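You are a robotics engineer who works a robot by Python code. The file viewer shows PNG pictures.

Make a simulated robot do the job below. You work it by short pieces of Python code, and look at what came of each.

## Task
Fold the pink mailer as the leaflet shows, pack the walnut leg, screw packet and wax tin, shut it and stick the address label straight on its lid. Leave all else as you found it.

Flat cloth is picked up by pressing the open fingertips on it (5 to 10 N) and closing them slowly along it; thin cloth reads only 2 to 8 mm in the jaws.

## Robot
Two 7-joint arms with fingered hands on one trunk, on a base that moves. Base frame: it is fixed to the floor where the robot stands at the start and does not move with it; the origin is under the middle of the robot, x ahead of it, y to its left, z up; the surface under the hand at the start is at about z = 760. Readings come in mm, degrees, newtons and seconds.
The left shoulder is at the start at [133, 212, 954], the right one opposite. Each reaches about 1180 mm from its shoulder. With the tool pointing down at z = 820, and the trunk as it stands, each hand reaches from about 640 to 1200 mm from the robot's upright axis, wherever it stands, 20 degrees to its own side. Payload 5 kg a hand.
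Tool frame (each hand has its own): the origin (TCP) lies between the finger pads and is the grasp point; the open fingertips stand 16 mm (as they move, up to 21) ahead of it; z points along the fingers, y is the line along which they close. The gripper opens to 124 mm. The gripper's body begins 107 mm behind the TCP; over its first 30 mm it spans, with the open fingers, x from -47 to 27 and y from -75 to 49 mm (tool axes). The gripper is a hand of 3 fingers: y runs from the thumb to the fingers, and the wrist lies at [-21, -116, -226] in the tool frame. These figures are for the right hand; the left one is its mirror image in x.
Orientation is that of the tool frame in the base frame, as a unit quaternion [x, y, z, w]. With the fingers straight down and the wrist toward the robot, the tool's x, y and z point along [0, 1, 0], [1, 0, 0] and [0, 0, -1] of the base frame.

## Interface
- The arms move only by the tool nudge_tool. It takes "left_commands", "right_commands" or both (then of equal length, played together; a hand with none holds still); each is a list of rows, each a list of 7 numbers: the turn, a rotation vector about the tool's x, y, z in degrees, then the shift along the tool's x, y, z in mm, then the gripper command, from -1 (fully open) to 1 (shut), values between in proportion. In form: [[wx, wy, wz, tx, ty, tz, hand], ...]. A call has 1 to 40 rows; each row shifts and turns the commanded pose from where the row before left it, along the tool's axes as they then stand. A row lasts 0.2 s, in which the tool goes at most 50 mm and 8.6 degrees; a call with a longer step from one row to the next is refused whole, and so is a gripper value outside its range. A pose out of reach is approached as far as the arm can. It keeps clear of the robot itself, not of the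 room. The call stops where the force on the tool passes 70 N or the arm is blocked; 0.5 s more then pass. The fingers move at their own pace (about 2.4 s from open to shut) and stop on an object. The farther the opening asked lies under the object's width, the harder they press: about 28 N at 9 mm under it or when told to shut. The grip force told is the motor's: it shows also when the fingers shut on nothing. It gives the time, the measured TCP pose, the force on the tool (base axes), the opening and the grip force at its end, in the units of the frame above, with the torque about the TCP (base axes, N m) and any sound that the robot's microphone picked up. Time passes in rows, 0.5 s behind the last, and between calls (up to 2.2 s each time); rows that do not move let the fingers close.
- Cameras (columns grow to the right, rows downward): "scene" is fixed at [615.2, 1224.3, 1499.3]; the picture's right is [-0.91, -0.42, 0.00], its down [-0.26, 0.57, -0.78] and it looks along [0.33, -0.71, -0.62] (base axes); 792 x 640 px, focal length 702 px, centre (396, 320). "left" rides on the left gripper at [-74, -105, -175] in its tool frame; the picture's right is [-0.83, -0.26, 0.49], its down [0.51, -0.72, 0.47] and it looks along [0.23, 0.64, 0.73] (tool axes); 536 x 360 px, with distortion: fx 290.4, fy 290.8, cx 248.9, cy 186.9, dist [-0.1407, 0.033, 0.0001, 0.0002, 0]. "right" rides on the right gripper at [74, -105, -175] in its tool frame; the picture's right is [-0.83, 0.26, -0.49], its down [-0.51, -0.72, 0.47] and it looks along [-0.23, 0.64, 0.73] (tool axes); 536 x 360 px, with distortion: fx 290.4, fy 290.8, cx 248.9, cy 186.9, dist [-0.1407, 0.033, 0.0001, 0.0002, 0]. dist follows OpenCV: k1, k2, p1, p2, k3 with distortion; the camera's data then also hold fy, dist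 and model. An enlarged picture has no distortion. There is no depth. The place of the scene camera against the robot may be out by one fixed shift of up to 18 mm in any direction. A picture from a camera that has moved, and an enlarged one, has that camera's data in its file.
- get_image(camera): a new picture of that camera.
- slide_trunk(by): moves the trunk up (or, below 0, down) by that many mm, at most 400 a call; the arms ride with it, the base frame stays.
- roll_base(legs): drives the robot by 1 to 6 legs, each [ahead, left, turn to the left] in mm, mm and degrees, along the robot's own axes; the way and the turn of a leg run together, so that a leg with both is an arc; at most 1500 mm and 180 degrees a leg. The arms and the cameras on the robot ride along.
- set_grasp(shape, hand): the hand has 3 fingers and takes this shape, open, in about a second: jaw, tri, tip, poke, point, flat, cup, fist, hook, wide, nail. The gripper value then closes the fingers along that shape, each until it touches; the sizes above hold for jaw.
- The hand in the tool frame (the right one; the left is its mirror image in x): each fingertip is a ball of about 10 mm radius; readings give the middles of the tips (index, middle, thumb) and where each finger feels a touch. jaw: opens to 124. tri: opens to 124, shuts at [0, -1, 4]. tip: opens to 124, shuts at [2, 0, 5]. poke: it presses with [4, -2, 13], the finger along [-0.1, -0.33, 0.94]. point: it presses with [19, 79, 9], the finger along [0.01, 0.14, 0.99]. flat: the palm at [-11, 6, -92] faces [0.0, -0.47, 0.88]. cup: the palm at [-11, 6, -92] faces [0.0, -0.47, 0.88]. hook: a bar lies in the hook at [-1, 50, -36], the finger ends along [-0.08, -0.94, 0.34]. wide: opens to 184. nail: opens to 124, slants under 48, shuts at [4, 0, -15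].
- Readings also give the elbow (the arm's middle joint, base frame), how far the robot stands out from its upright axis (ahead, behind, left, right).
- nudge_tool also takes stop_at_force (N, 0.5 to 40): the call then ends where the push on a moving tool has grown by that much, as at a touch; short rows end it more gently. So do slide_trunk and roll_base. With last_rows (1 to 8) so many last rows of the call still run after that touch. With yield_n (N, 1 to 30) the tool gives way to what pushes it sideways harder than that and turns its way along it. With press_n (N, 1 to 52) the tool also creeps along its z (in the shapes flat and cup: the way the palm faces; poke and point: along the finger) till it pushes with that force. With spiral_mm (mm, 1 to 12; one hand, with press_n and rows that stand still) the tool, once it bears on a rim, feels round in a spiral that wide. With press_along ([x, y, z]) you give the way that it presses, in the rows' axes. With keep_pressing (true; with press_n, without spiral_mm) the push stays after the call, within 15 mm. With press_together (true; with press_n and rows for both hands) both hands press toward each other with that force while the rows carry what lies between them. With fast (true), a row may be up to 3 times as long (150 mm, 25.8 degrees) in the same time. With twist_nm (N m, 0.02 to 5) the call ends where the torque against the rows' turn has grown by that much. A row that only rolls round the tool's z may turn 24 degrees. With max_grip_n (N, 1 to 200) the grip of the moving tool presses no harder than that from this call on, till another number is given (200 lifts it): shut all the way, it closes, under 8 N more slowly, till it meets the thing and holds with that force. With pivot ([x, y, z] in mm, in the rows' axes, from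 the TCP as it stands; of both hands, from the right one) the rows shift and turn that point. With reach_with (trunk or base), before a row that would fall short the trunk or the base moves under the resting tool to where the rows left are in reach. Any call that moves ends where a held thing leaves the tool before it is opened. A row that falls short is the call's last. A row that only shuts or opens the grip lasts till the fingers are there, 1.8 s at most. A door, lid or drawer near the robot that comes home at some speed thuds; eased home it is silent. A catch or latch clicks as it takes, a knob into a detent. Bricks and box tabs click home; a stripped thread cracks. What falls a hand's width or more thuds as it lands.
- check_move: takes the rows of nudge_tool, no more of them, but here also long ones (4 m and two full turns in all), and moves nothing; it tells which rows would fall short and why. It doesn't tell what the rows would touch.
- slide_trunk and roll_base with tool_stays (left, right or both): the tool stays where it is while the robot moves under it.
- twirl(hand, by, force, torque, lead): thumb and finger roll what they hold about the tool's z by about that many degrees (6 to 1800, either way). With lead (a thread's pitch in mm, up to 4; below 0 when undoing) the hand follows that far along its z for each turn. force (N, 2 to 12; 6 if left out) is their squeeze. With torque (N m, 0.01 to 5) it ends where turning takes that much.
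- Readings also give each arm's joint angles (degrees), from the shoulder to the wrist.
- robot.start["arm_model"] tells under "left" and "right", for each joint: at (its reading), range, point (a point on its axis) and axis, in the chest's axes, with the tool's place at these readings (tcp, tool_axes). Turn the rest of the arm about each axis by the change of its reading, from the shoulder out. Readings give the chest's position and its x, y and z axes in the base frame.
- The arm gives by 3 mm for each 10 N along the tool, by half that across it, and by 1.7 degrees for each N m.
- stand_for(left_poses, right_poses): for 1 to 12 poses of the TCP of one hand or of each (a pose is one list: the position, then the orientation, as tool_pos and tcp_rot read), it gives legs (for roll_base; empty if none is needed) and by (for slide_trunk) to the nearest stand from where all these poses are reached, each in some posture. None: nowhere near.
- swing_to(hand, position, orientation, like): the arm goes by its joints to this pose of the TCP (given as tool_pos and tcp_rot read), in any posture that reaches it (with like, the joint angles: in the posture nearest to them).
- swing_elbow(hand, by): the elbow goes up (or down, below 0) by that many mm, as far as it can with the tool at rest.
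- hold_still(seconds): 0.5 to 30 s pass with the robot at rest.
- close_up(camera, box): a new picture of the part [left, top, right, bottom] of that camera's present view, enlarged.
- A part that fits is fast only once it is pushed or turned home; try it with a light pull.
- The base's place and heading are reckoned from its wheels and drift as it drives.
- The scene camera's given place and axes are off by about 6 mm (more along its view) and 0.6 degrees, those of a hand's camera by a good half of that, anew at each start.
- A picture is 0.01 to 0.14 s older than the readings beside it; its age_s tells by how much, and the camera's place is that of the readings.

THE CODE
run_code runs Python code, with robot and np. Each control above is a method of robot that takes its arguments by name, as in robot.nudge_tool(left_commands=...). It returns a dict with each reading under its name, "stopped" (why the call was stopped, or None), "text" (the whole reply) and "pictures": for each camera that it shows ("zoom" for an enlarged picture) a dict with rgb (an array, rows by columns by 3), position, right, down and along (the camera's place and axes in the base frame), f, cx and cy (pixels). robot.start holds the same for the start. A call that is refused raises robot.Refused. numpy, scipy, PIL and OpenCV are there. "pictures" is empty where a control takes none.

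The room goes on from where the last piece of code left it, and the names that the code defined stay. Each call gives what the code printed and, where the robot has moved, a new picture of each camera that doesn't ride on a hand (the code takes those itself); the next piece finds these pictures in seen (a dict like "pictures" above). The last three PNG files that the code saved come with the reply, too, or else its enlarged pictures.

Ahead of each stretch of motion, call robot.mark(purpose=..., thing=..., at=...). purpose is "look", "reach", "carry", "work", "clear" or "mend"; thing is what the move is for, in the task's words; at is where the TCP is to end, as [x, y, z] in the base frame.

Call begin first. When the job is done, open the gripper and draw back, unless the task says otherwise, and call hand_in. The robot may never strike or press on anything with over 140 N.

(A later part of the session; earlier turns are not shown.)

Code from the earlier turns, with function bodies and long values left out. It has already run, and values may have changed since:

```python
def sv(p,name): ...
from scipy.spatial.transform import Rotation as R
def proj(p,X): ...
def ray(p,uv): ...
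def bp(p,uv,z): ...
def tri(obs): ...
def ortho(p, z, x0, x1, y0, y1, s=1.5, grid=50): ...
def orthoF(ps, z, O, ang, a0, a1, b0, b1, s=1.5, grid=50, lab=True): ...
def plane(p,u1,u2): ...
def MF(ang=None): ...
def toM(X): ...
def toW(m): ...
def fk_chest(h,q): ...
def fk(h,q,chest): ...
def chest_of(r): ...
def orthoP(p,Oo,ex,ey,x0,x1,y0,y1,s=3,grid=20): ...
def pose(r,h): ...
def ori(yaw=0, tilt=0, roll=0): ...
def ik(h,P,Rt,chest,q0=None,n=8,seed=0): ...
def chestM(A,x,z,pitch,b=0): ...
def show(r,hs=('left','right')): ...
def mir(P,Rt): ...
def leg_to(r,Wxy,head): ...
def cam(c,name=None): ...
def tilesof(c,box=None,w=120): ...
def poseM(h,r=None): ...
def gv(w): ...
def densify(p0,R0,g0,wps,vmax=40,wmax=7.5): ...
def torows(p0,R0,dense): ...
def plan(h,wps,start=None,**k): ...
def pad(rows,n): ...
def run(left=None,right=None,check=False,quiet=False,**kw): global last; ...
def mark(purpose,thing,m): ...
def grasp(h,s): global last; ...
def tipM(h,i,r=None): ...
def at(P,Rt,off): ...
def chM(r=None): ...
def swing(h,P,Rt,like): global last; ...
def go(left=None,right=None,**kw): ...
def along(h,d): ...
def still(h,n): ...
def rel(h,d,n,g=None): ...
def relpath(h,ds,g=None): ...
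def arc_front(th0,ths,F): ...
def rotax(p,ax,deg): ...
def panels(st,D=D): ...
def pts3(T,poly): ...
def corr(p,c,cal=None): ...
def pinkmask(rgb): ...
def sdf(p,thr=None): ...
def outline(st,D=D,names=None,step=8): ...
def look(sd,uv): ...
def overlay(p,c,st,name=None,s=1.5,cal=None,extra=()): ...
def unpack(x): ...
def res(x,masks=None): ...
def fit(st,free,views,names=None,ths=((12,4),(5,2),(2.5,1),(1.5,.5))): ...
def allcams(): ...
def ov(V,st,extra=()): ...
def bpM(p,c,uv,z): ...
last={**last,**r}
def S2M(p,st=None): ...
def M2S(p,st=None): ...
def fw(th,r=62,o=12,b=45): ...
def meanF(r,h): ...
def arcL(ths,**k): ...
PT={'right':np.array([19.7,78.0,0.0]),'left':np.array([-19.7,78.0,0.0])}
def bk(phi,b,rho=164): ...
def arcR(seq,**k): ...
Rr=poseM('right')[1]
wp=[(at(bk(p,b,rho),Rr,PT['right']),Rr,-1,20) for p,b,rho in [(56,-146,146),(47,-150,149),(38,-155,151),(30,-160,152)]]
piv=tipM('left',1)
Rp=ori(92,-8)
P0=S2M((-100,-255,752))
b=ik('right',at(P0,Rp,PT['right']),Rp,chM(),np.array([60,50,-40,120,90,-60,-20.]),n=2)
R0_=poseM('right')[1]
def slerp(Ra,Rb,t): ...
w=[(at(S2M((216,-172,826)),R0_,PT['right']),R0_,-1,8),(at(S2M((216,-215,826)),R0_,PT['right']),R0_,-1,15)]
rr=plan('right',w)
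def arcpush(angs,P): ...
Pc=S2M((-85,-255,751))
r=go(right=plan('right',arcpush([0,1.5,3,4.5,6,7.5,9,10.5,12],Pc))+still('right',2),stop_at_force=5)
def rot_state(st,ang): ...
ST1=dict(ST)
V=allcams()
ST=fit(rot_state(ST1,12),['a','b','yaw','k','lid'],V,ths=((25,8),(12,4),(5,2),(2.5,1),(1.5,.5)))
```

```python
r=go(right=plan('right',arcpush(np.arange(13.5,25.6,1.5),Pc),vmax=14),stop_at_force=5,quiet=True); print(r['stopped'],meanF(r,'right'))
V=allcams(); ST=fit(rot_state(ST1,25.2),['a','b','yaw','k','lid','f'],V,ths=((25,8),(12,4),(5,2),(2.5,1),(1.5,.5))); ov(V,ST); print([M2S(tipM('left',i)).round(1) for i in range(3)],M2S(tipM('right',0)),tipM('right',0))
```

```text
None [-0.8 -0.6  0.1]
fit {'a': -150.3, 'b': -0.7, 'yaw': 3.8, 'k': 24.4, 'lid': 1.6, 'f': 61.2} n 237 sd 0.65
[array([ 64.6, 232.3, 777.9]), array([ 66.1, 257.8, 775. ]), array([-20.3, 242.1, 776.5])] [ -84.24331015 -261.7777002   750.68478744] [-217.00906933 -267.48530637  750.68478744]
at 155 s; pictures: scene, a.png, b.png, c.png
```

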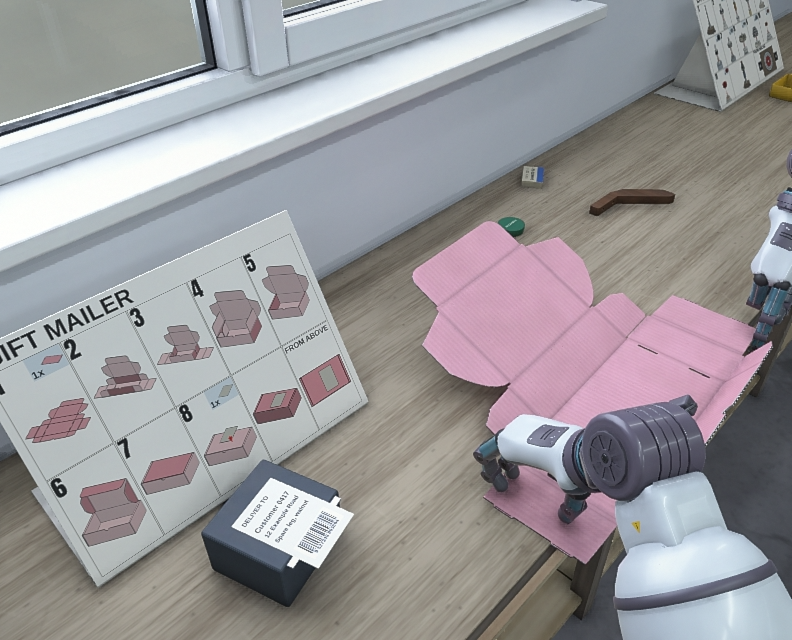

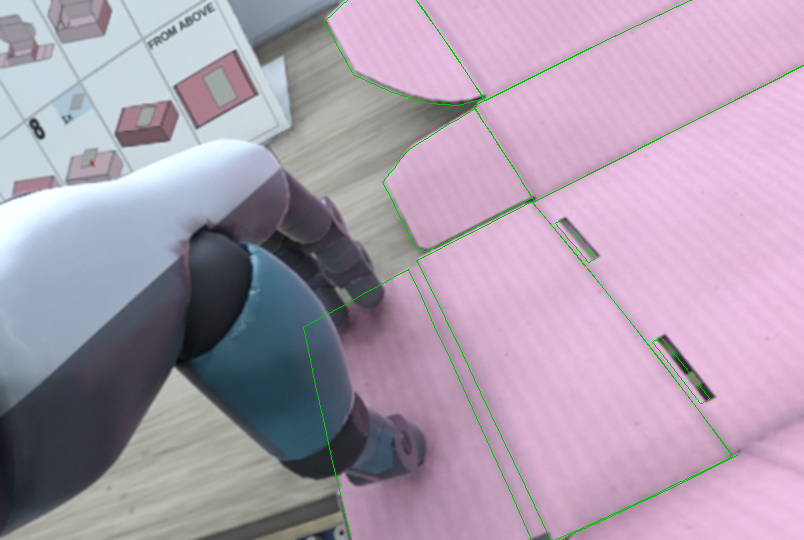

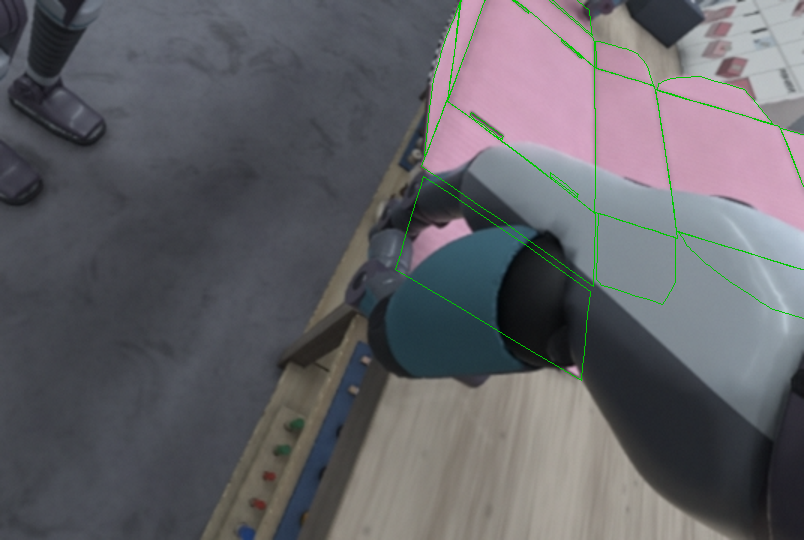

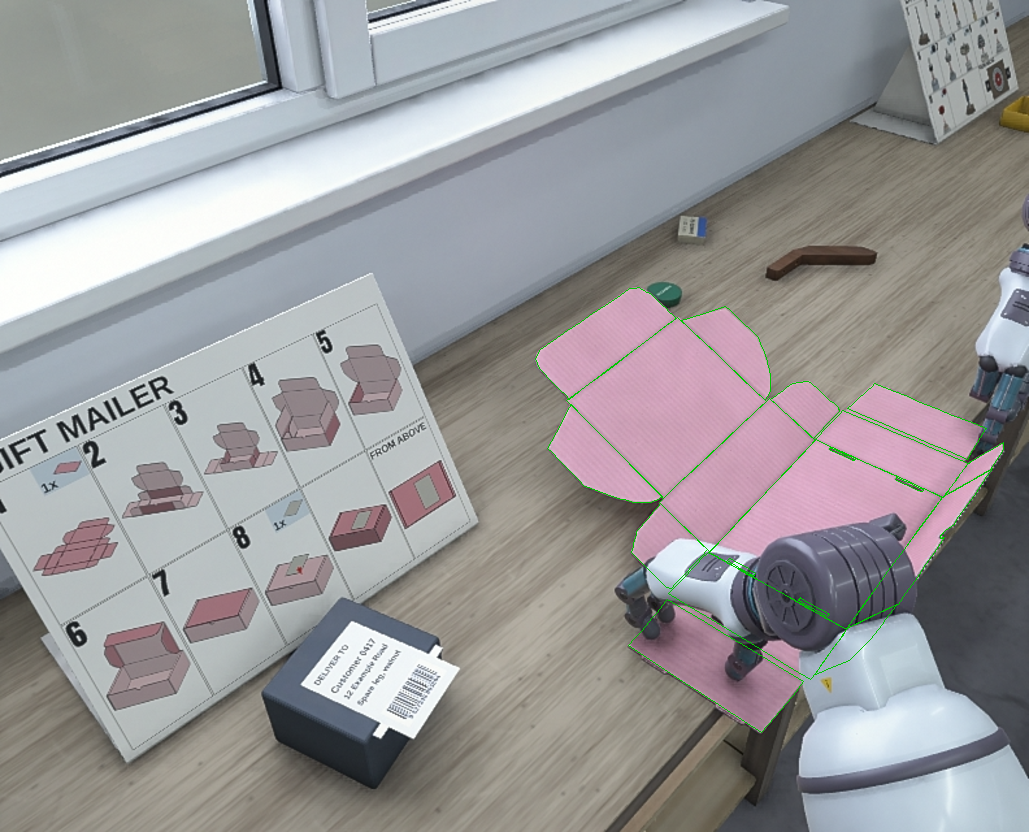

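```python
t0=tipM('right',0); Rr=ori(ST['yaw'],0,72)
w=[(at(t0+[-8,0,25],Rp,PT['right']),Rp,-1,20),(at(t0+[0,0,70],Rp,PT['right']),Rp,-1,30)]
for t,P in [(.35,S2M((50,-250,840))),(.75,S2M((185,-232,835))),(1,S2M((255,-210,826)))]:
    Rt=slerp(Rp,Rr,t); w.append((at(P,Rt,PT['right']),Rt,-1,40))
w.append((at(S2M((255,-165,826)),Rr,PT['right']),Rr,-1,15))
mark('reach','pink mailer',at(S2M((255,-165,826)),Rr,PT['right']))
go(right=plan('right',w)); print(M2S(tipM('right',0)))
r=run(left=still('left',6),press_n=34,press_along=along('left',(0,0,-1)),keep_pressing=True); print([M2S(tipM('left',i)).round(1) for i in range(3)])
def arcR(seq,**k):
    wp=[]
    for phi,b,roll,rho in seq:
        Rt=ori(ST['yaw'],0,roll); wp.append((at(bk(phi,b,rho),Rt,PT['right']),Rt,-1,28))
    r=go(right=plan('right',wp)+still('right',2),quiet=True,**k)
    print(seq[-1],r['stopped'],M2S(tipM('right',0)).round(1),meanF(r,'right'),meanF(r,'left'),[l for l in r['text'].split('\n') if 'touch' in l or 'sound' in l])
V=allcams(); ST=fit(ST,['a','b','yaw','k','lid'],V); ov(V,ST)
```

```text
t 160.4 stopped: None
right M [  37.5 -160.9  808.4] y [1.   0.06 0.  ] z [-0.06  0.95 -0.3 ] F [1.  0.6 0.2] w 118.9 gf 0.1 q [69, 27, -23, 64, 104, -52, 6]
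  | left_still pressing with: 18
  | left_touch: [-, [21.2, 40.6, 15.6], -]
  | right joints allow a turn about the tool's z of: [120.0, -50.0]
[ 254.19309382 -167.00160772  825.97183126]
t 161.9 stopped: None
left M [-144.9  242.6  780.1] y [1.   0.04 0.03] z [ 0.03 -0.13 -0.99] F [ 0.9  1.1 33.9] w 66.0 gf 0.0 q [50, 31, -15, 115, 27, -84, 31]
  | left_mean force: [0.5, 0.18, 31.43]
  | left_still pressing with: 34
  | left_touch: [-, [20.9, 40.8, 14.7], [8.8, -46.4, 15.2]]
  | right_mean force: [-0.06, -0.15, -0.18]
  | left joints allow a turn about the tool's z of: [220.0, -100.0]
[array([ 63.4, 232.2, 776.9]), array([ 65.2, 255.9, 773.9]), array([-21.9, 243.4, 775. ])]
fit {'a': -149.8, 'b': -2.6, 'yaw': 3.7, 'k': 24.3, 'lid': 1.5} n 255 sd 0.71
at 162 s; pictures: scene, a.png, b.png, c.png
```

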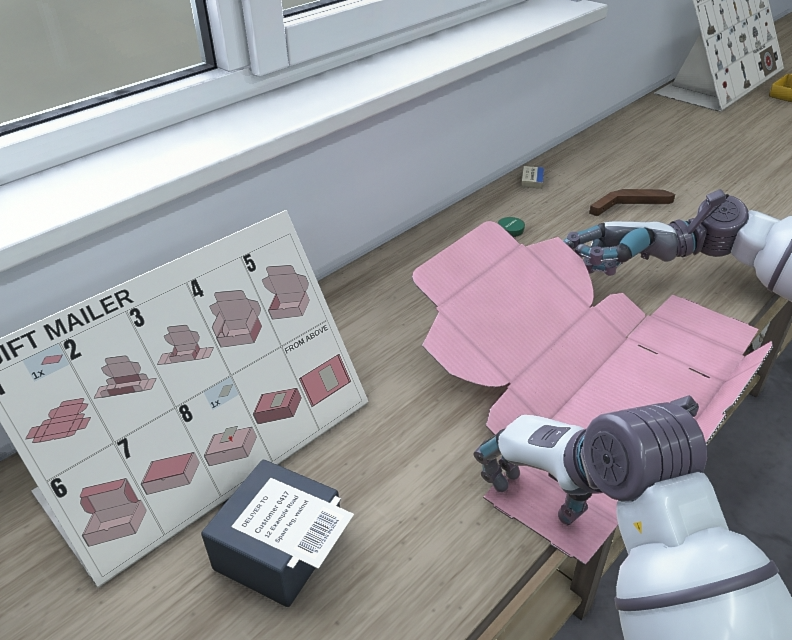

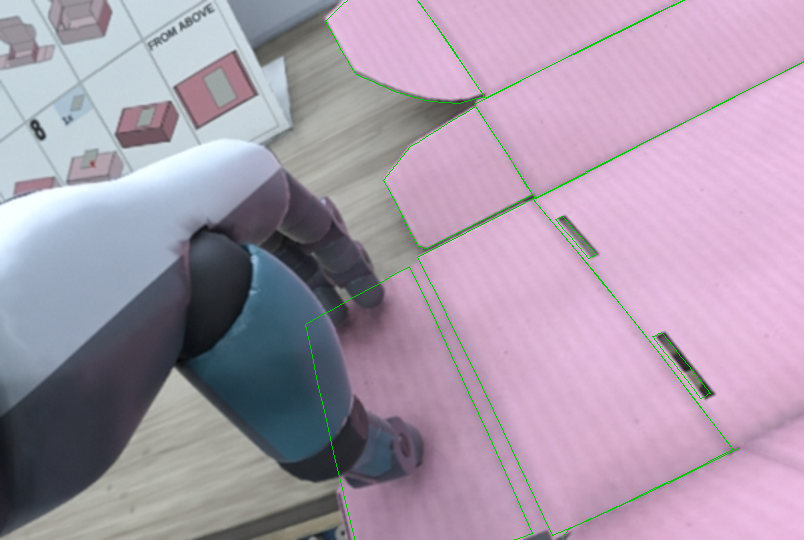

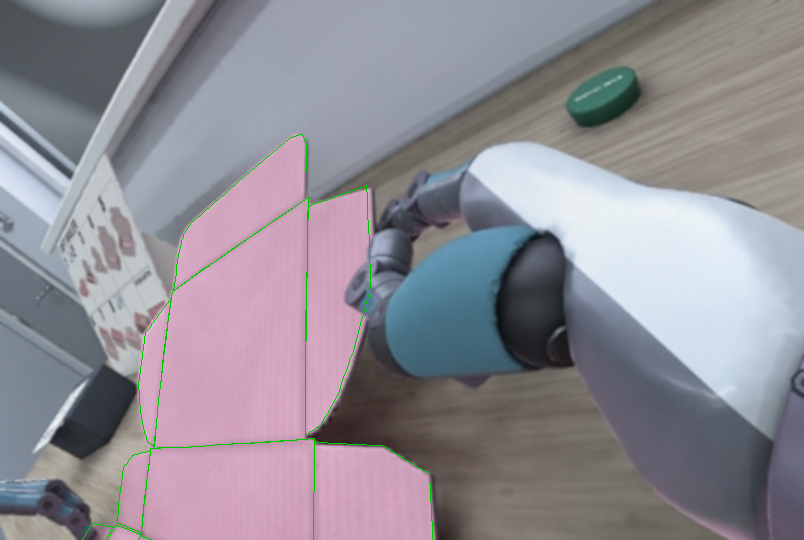

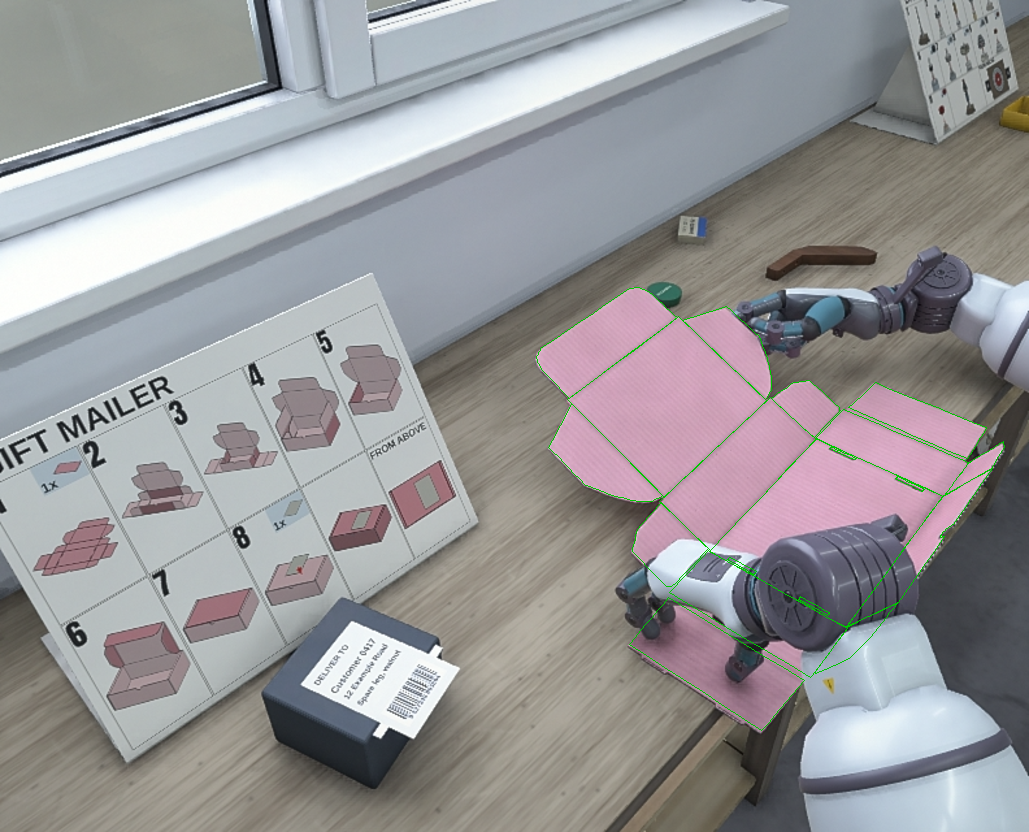

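```python
mark('work','pink mailer',bk(133,-140,180))
arcR([(25,-164,75,188),(31,-163,78,188),(38,-161,82,188),(46,-156,86,188),(54,-149,89,188),(62,-143,90,187),(70,-141,90,186),(78,-140,90,185)])
V=allcams(); ST=fit({**ST,'k':76,'lid':6},['a','b','yaw','k','lid'],V,ths=((30,10),(12,4),(5,2),(2.5,1),(1.5,.5))); ov(V,ST)
```

```text
(78, -140, 90, 185) None [ 120.  -140.3  942.2] [ 1.  -0.1 -0.2] [ 0.8  1.  33.4] ['left_touch: [-, [21.5, 41.5, 15.8], [8.2, -48.5, 15.7]]', 'right_touch: [[19.9, 61.1, -32.1], -, -]']
fit {'a': -150.1, 'b': -1.8, 'yaw': 3.8, 'k': 76.4, 'lid': 1.6} n 134 sd 0.8
at 165 s; pictures: scene, a.png, b.png, c.png
```

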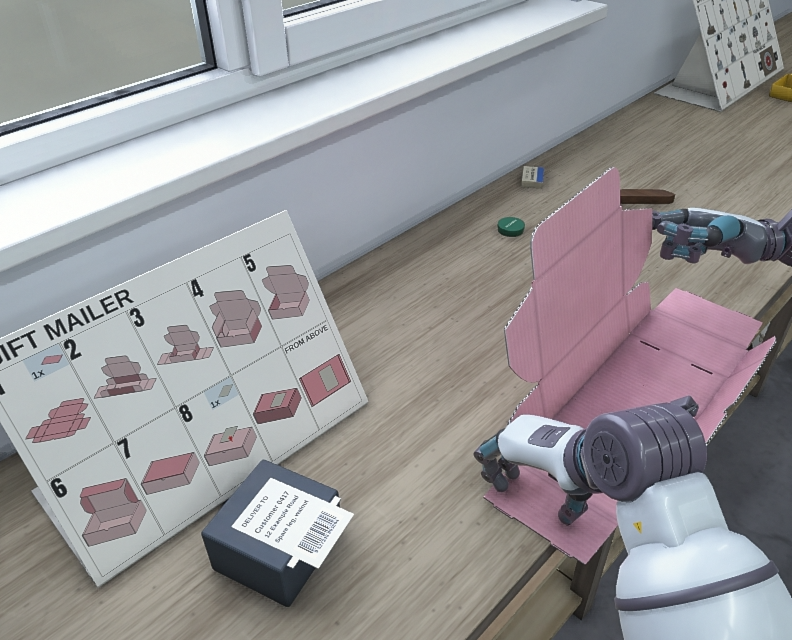

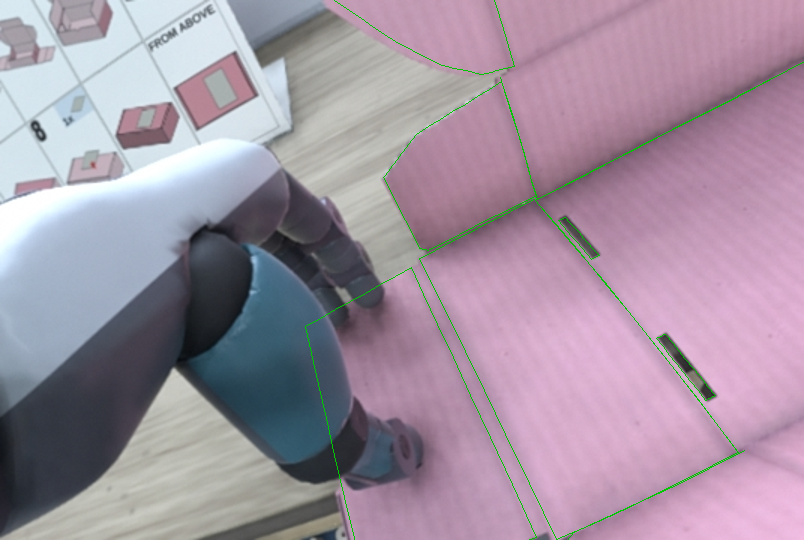

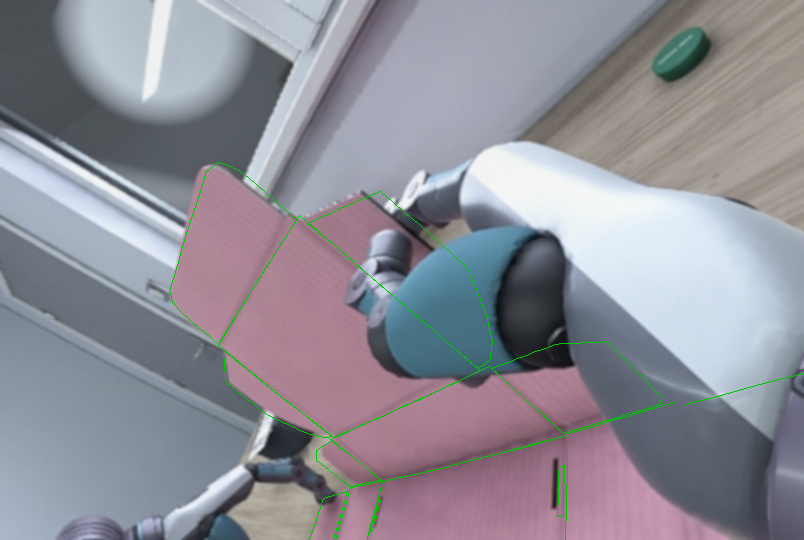

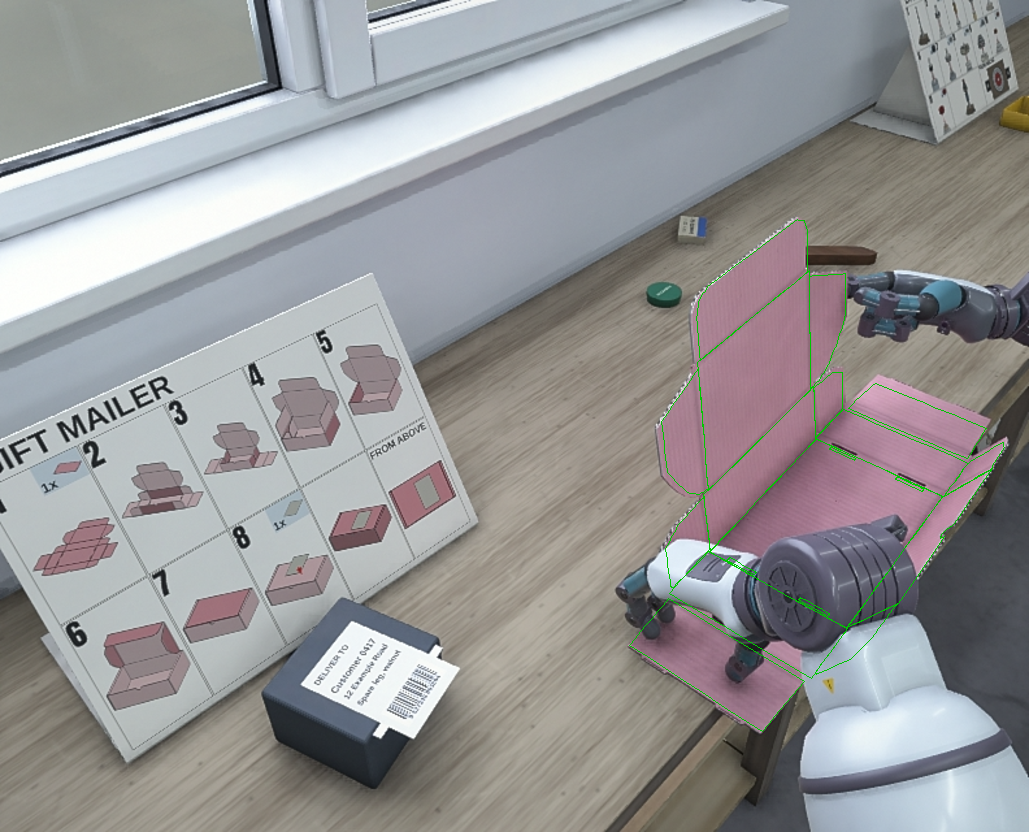

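```python
arcR([(86,-139,90,180),(94,-138,90,176),(102,-138,89,173),(109,-138,88,171)])
V=allcams(); S_=fit({**ST,'k':106,'lid':6},['a','b','yaw','k','lid'],V,ths=((30,10),(12,4),(5,2),(2.5,1),(1.5,.5)))
if abs(S_['yaw']-ST['yaw'])<2.5:
    ST=S_
    arcR([(116,-138,86,169),(122,-138,85,168),(128,-138,84,167),(133,-138,83,166)])
    V=allcams(); ST=fit({**ST,'k':129,'lid':8},['a','b','yaw','k','lid'],V,ths=((30,10),(12,4),(5,2),(2.5,1),(1.5,.5)))
ov(V,ST)
```

```text
(109, -138, 88, 171) None [  22.3 -137.6  923.3] [ 1.1 -0.7  0.1] [-0.  -0.  33.5] ['left_touch: [-, [21.5, 40.9, 16.3], [7.6, -48.1, 14.9]]', 'right_touch: [[15.2, 68.5, 2.3], -, -]']
fit {'a': -149.3, 'b': 0.2, 'yaw': 3.3, 'k': 110.2, 'lid': 2.5} n 199 sd 0.81
(133, -138, 83, 166) None [ -31.8 -138.6  885.9] [1.1 0.  1.2] [-0.5  0.3 33.1] ['left_touch: [-, [21.3, 40.7, 14.9], [8.3, -48.3, 15.1]]', 'right_touch: [[14.9, 73.7, 2.5], -, [30.6, 45.6, -27.9]]']
fit {'a': -152.3, 'b': -1.1, 'yaw': 3.2, 'k': 130.5, 'lid': 4.5} n 211 sd 0.78
at 169 s; pictures: scene, a.png, b.png, c.png
```

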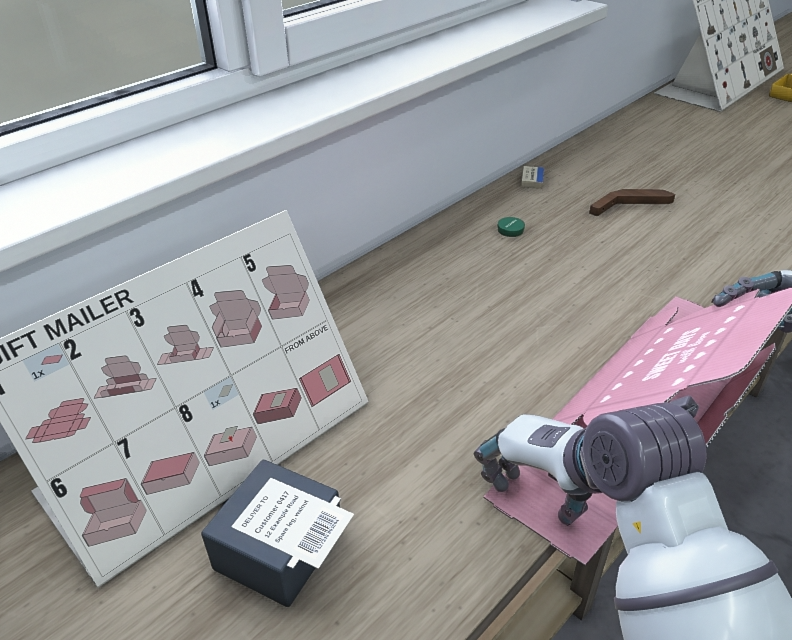

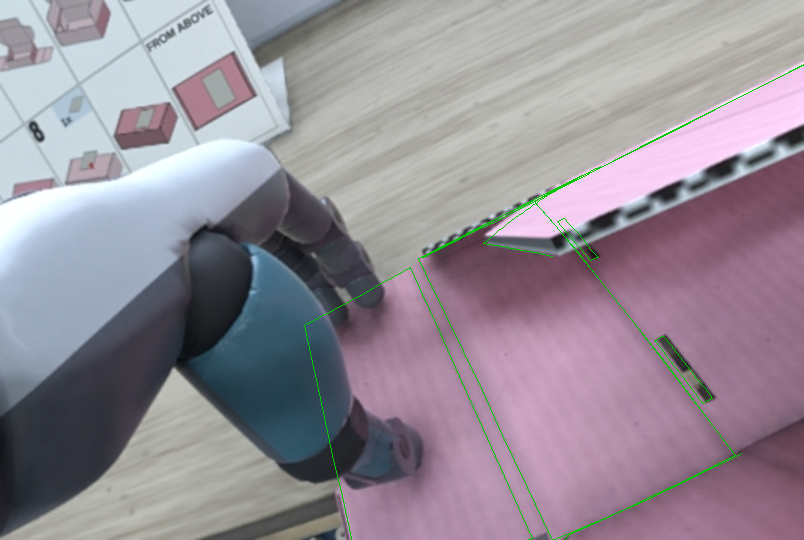

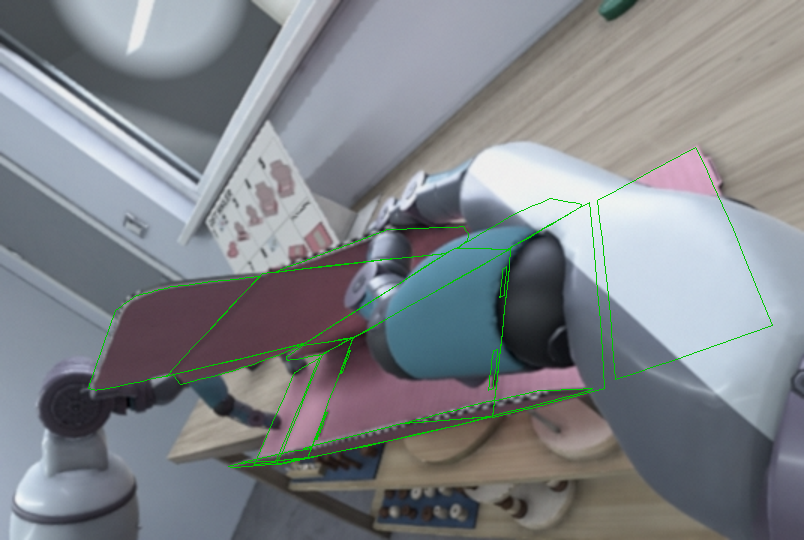

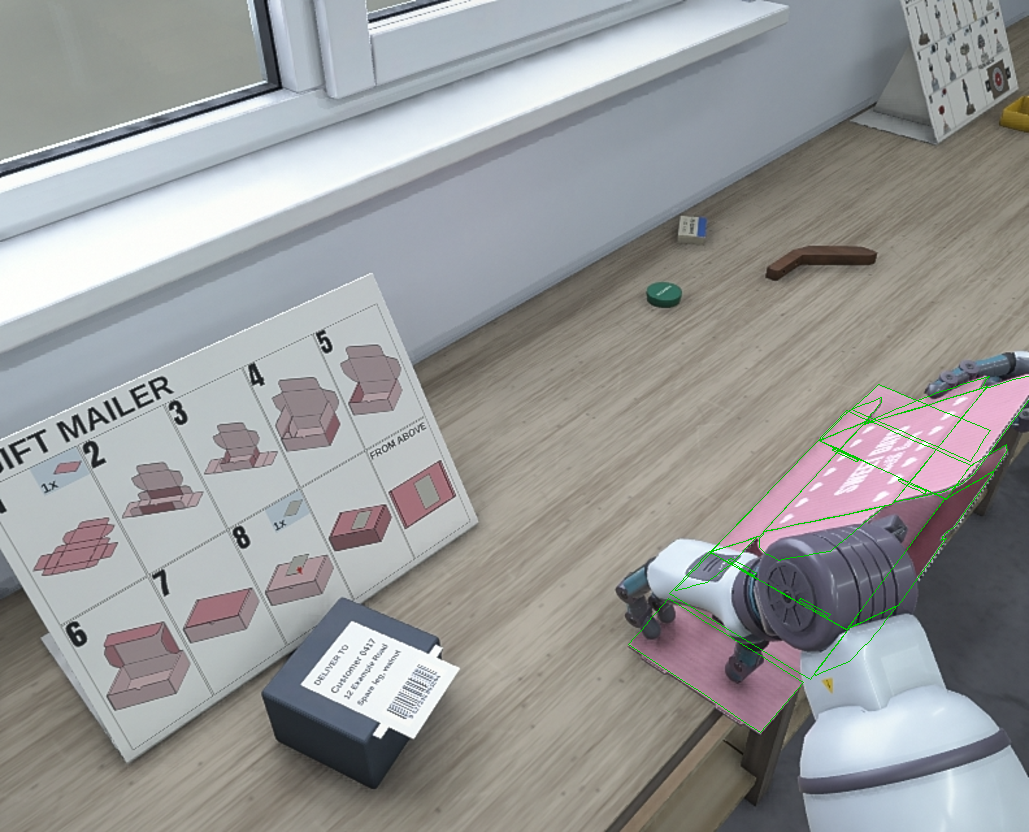

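```python
r=run(right=rel('right',(-6,0,-9),3)+still('right',3),quiet=True); print(meanF(r,'right'))
for i in range(2):
    r=robot.hold_still(seconds=3); last={**last,**r}; print(meanF(r,'right'),np.array(r['right_mean force']))
V=allcams(); ST=fit({**ST,'k':134},['a','b','yaw','k','lid'],V); ov(V,ST)
```

```text
[ 0.6 -1.1  3.4]
[ 1.5 -0.7  3.7] [ 1.17 -1.18  3.71]
[ 2.4 -0.3  4. ] [ 2.12 -1.09  4.02]
fit {'a': -152.2, 'b': -3.9, 'yaw': 3.3, 'k': 135.6, 'lid': 0.8} n 184 sd 0.8
at 176 s; pictures: scene, a.png, b.png, c.png
```

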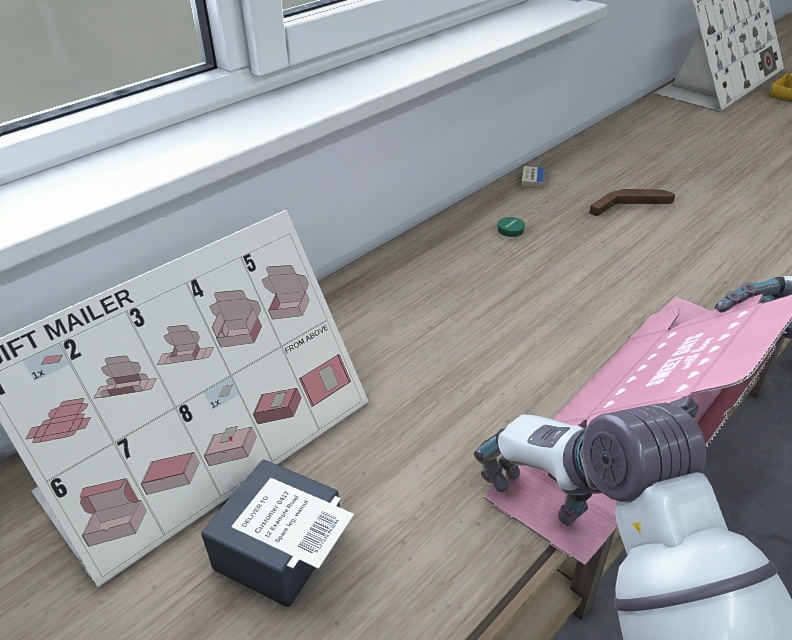

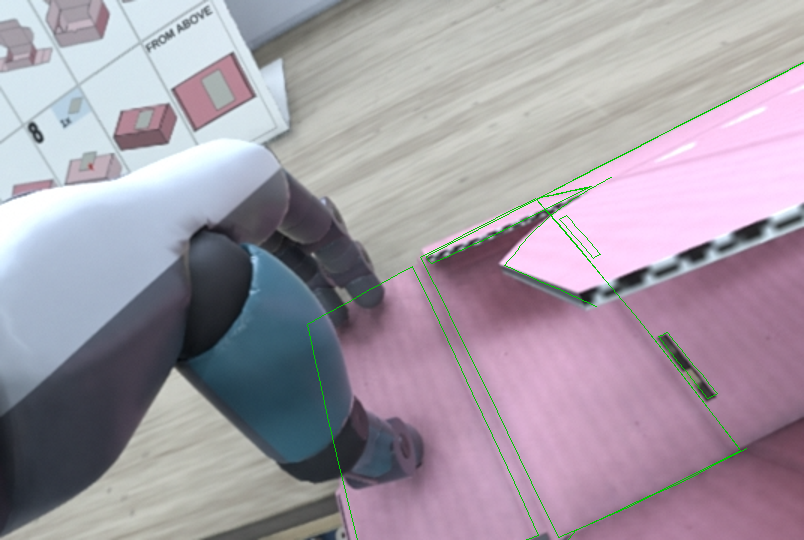

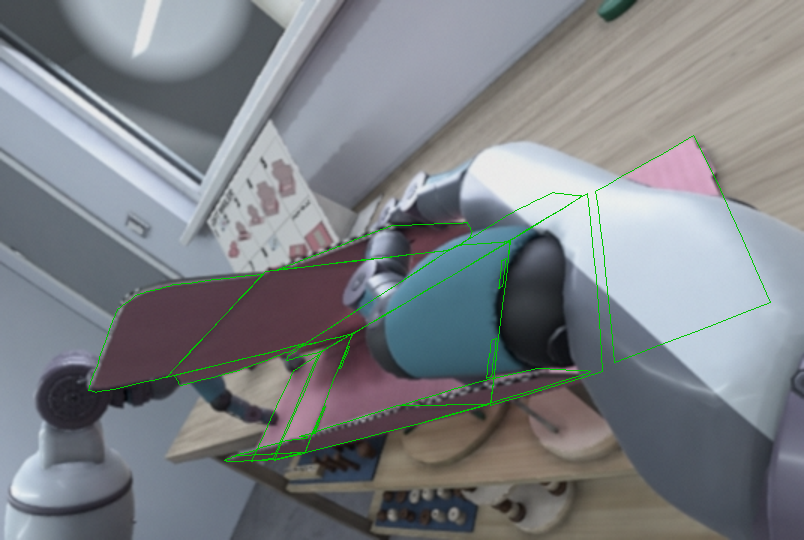

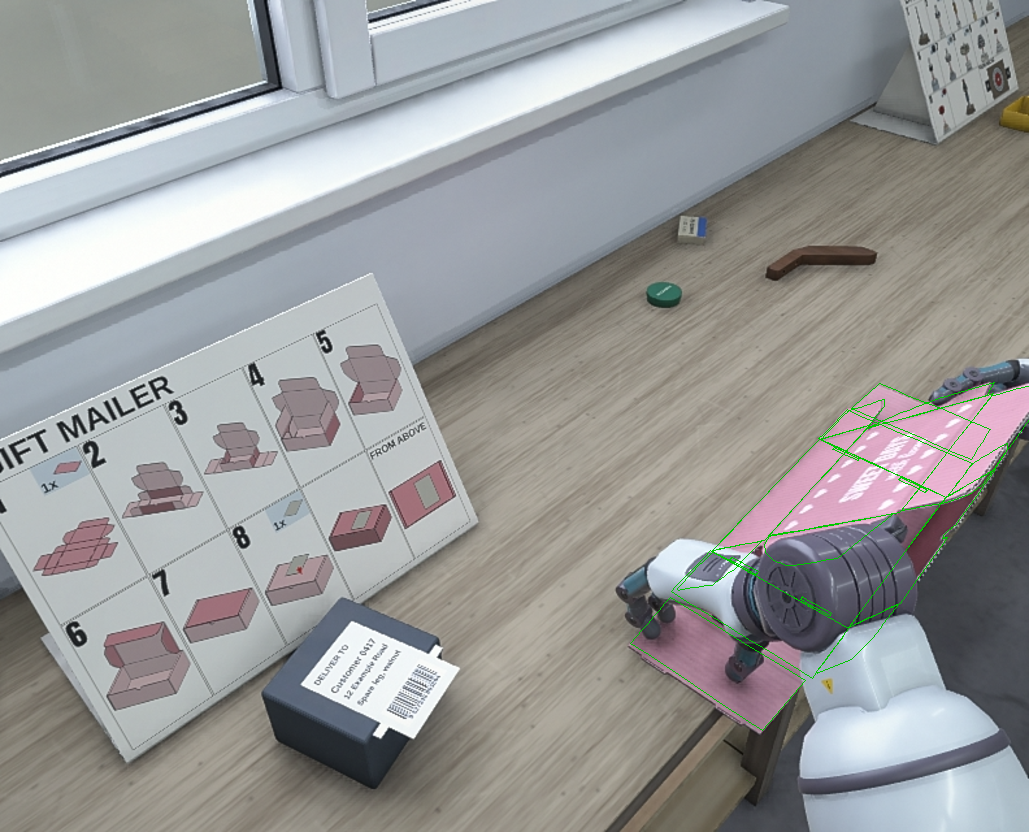

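```python
mark('clear','pink mailer',bk(50,-215,172))
wp=[]
for phi,b,roll,rho in [(132,-139,83,166),(122,-140,85,168),(111,-141,87,170),(100,-142,88,171),(89,-143,88,172),(78,-145,88,172),(67,-149,87,172),(57,-155,85,172),(49,-165,82,172),(45,-205,78,165)]:
    Rt=ori(ST['yaw'],0,roll); wp.append((at(bk(phi,b,rho),Rt,PT['right']),Rt,-1,36))
Rt=ori(ST['yaw'],0,64); wp.append((at(S2M((140,-215,800)),Rt,PT['right']),Rt,-1,35))
go(right=plan('right',wp))
V=allcams(); ST=fit({**ST,'k':60,'lid':2},['a','b','yaw','k','lid','dR'],V,ths=((30,10),(12,4),(5,2),(2.5,1),(1.5,.5))); ov(V,ST)
```

```text
t 179.3 stopped: None
right M [ -81.1 -223.1  774.6] y [ 1.    0.06 -0.02] z [-0.06  0.89 -0.44] F [-0.6  0.4  0.3] w 0.0 gf 0.1 q [54, 40, -20, 84, 100, -49, 13]
  | left_still pressing with: 34
  | left_touch: [-, [21.2, 41.5, 16.2], [8.8, -47.3, 14.7]]
  | right joints allow a turn about the tool's z of: [170.0, -100.0]
fit {'a': -153.2, 'b': -2.7, 'yaw': 3.3, 'k': 59.6, 'lid': -1.1, 'dR': 4.1} n 249 sd 0.71
at 179 s; pictures: scene, a.png, b.png, c.png
```

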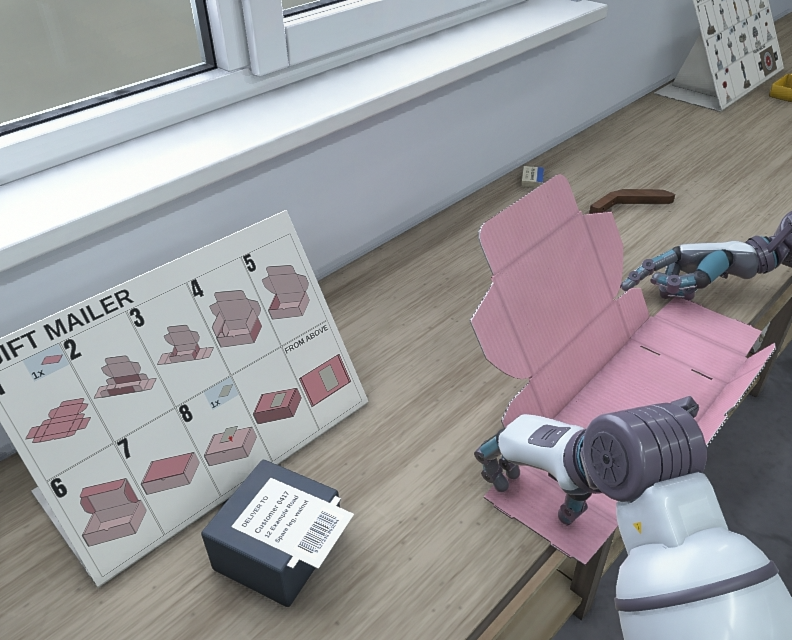

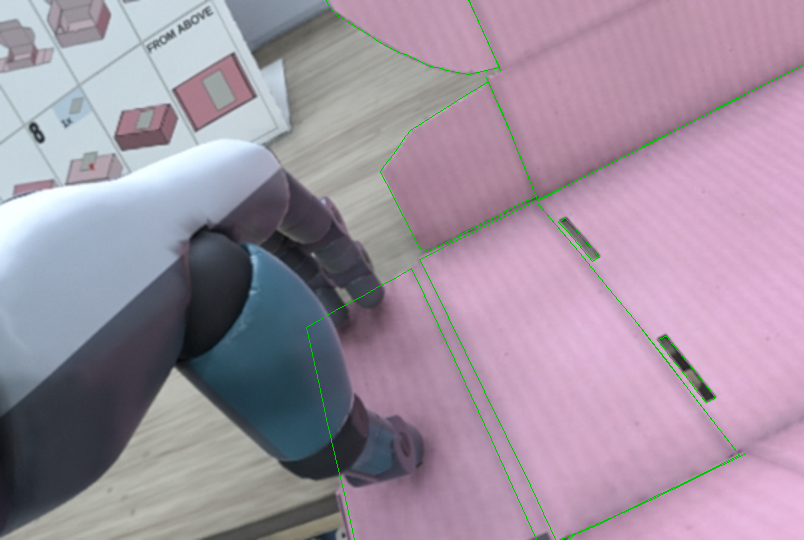

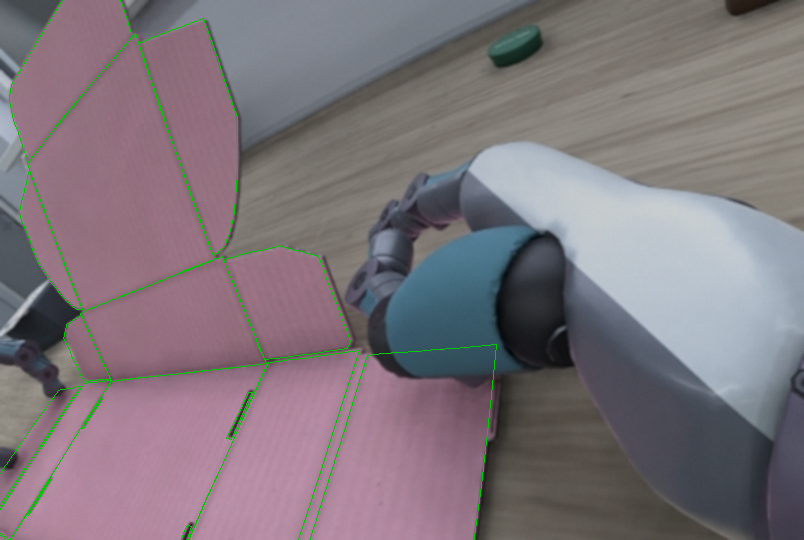

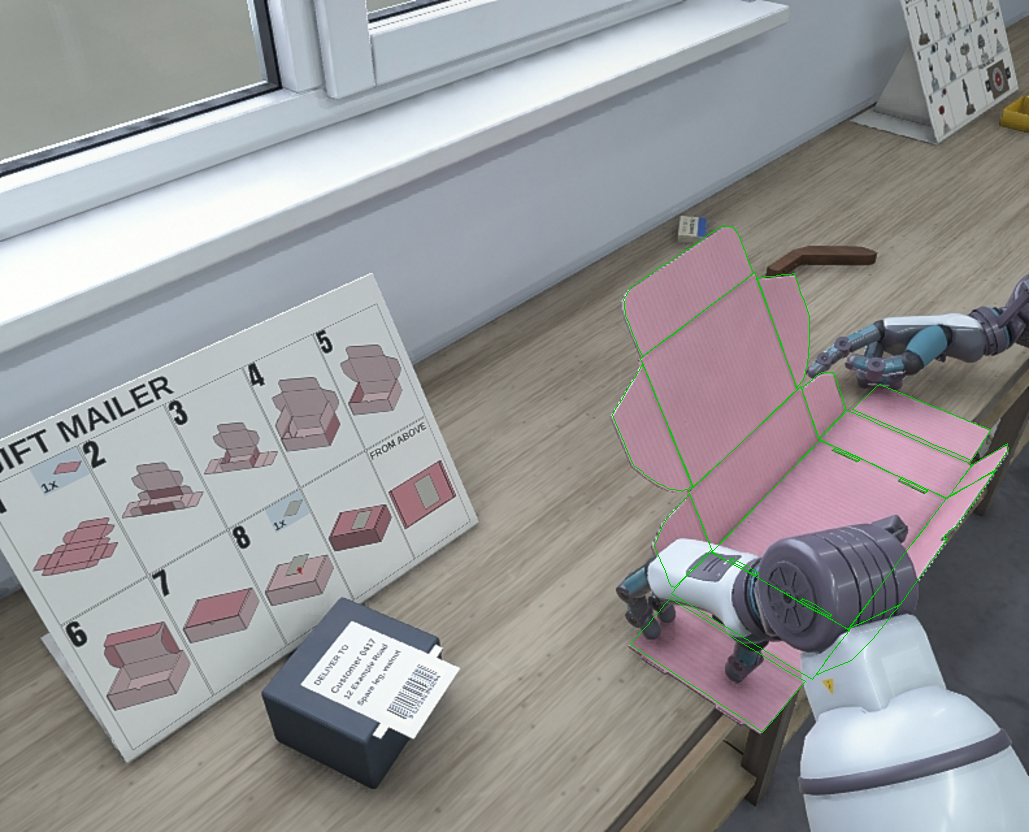

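```python
def ear_pt(s,sg,w,e,u=46,v=57,off=12):
    w=np.radians(w);e=np.radians(e); bh=np.array([0,s,0.]); nin=np.array([-sg*np.sin(w),0,np.cos(w)])
    H=np.array([sg*(79.5+u*np.cos(w)),s*123.3,763+u*np.sin(w)])
    return S2M(H+v*(np.cos(e)*bh+np.sin(e)*nin)+off*(np.sin(e)*bh-np.cos(e)*nin))
def hs(h,roll,tilt=0): return ori(ST['yaw'],tilt,roll if h=='right' else -roll)
def tipmove(h,seq,vmax=20,n_still=0,**k):
    wp=[(at(x[0],x[1],PT[h]),x[1],-1,x[2] if len(x)>2 else vmax) for x in seq]
    rows=plan(h,wp)+still(h,n_still)
    r=go(**{h:rows},quiet=True,**k)
    print(h,r['stopped'],M2S(tipM(h,0)).round(1),'F',meanF(r,h),[l for l in r['text'].split('\n') if 'touch' in l or 'sound' in l or 'reach' in l]); return r
mark('work','pink mailer',ear_pt(-1,1,66,135))
seq=[(ear_pt(-1,1,56,0,u=48)+[8,0,2],hs('right',64),25)]
for e,w,ro in [(0,60,64),(8,66,65),(20,70,67),(35,70,69),(50,70,71),(65,70,73),(80,69,75),(92,68,75)]: seq.append((ear_pt(-1,1,w,e),hs('right',ro)))
tipmove('right',seq)
V=allcams(); ST=fit({**ST,'k':66,'ekR':88},['a','b','yaw','k','lid','ekR'],V,ths=((30,10),(12,4),(5,2),(2.5,1),(1.5,.5))); ov(V,ST)
```

```text
right None [  44.7 -134.6  829.4] F [ 0.3 -0.2 -0.5] ['left_touch: [-, [20.9, 41.0, 14.2], [7.7, -46.8, 14.8]]', 'right_touch: [[21.1, 77.1, 8.0], -, -]']
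fit {'a': -149.9, 'b': -5.1, 'yaw': 3.9, 'k': 78.2, 'lid': -2.5, 'ekR': 100.2} n 162 sd 0.77
at 182 s; pictures: scene, a.png, b.png, c.png
```

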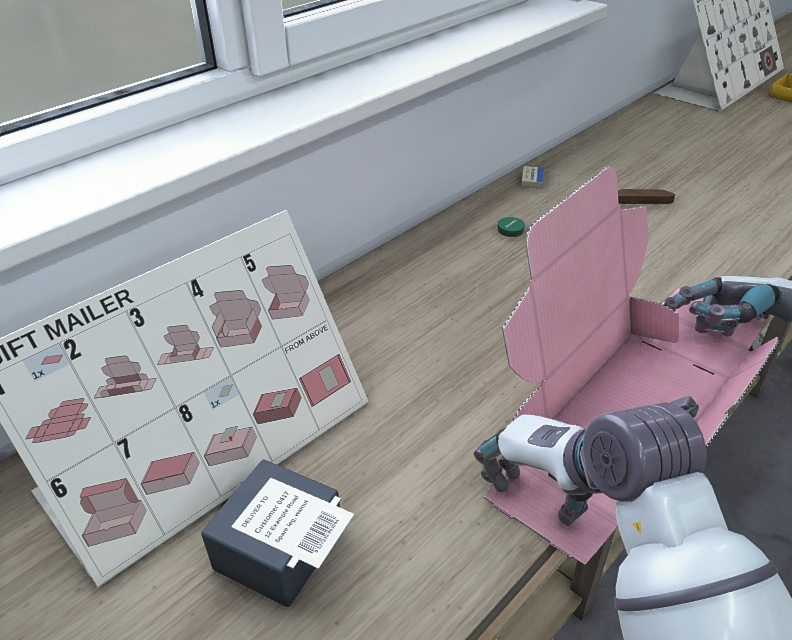

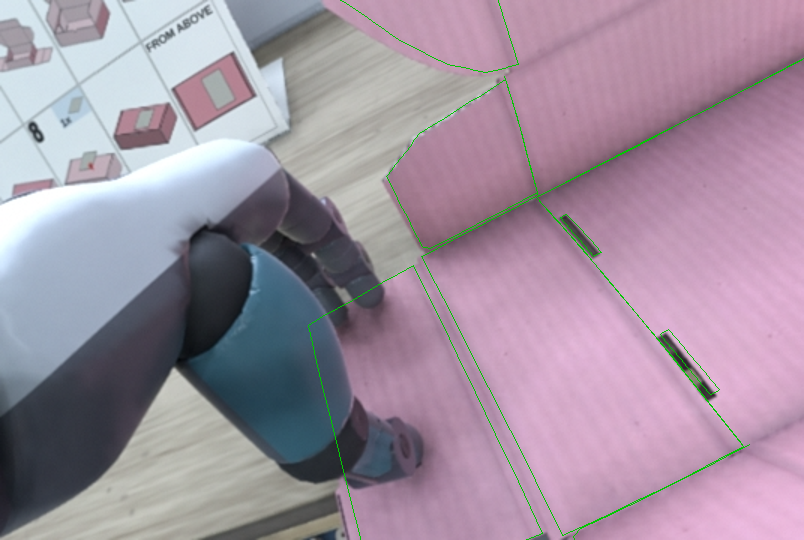

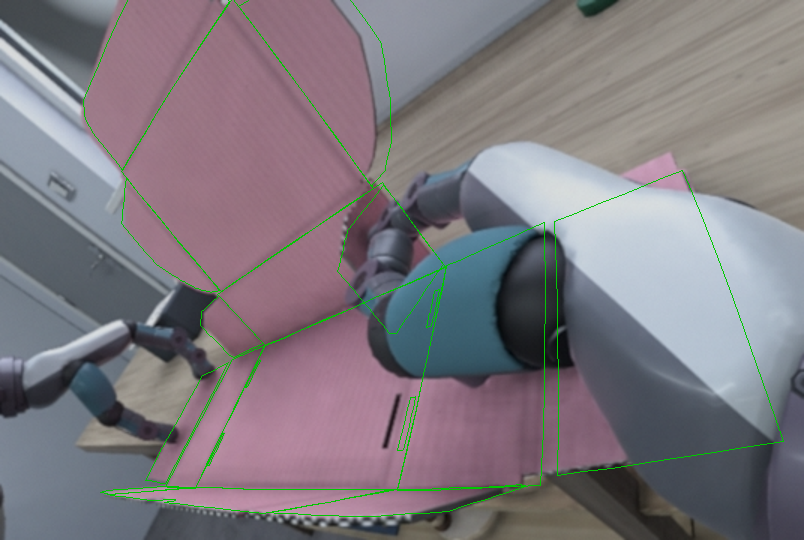

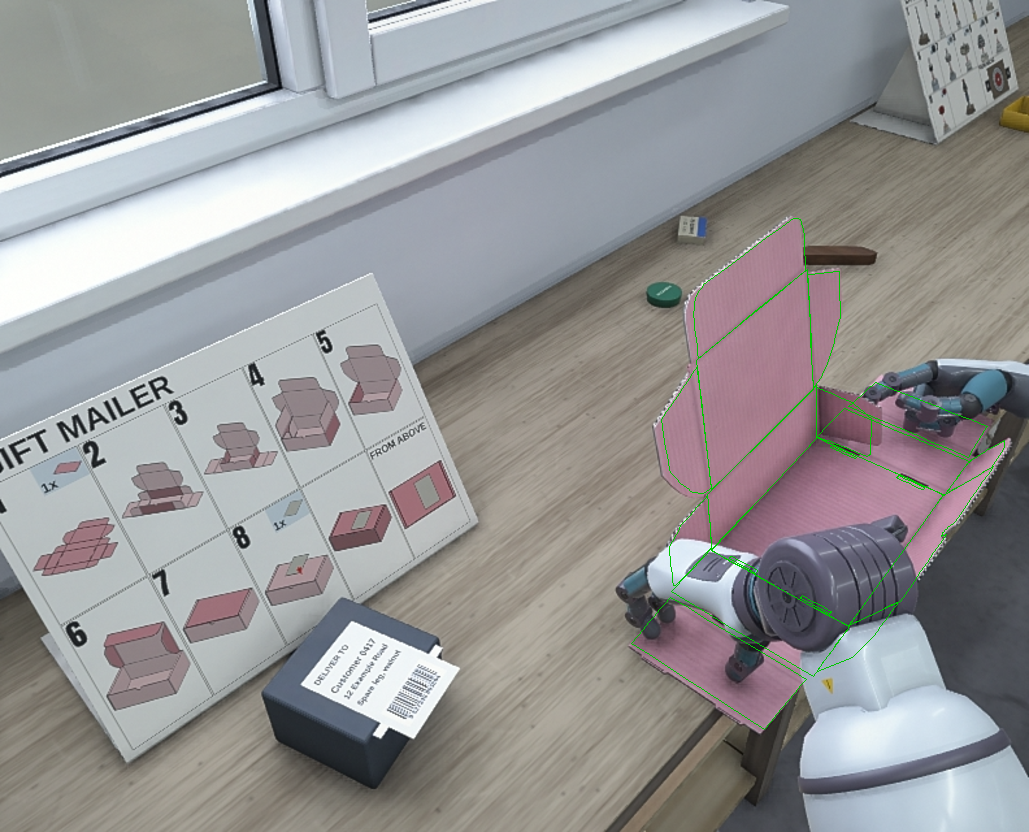

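```python
ST.update(a=-152.5,b=-2.7,yaw=3.3)
seq=[(ear_pt(-1,1,74,e,u=48),hs('right',76)) for e in (103,115,127,138)]
tipmove('right',seq,n_still=2)
V=allcams(); S_=fit({**ST,'k':72,'ekR':133},['k','ekR'],V); ov(V,S_)
```

```text
right None [ 44.8 -86.4 820.3] F [-0.  -0.4 -0.1] ['left_touch: [-, [21.4, 40.6, 16.6], [8.6, -48.2, 15.4]]', 'right_touch: [[13.8, 85.5, 7.4], -, -]']
fit {'k': 68.3, 'ekR': 138.3} n 175 sd 0.74
at 184 s; pictures: scene, a.png, b.png, c.png
```

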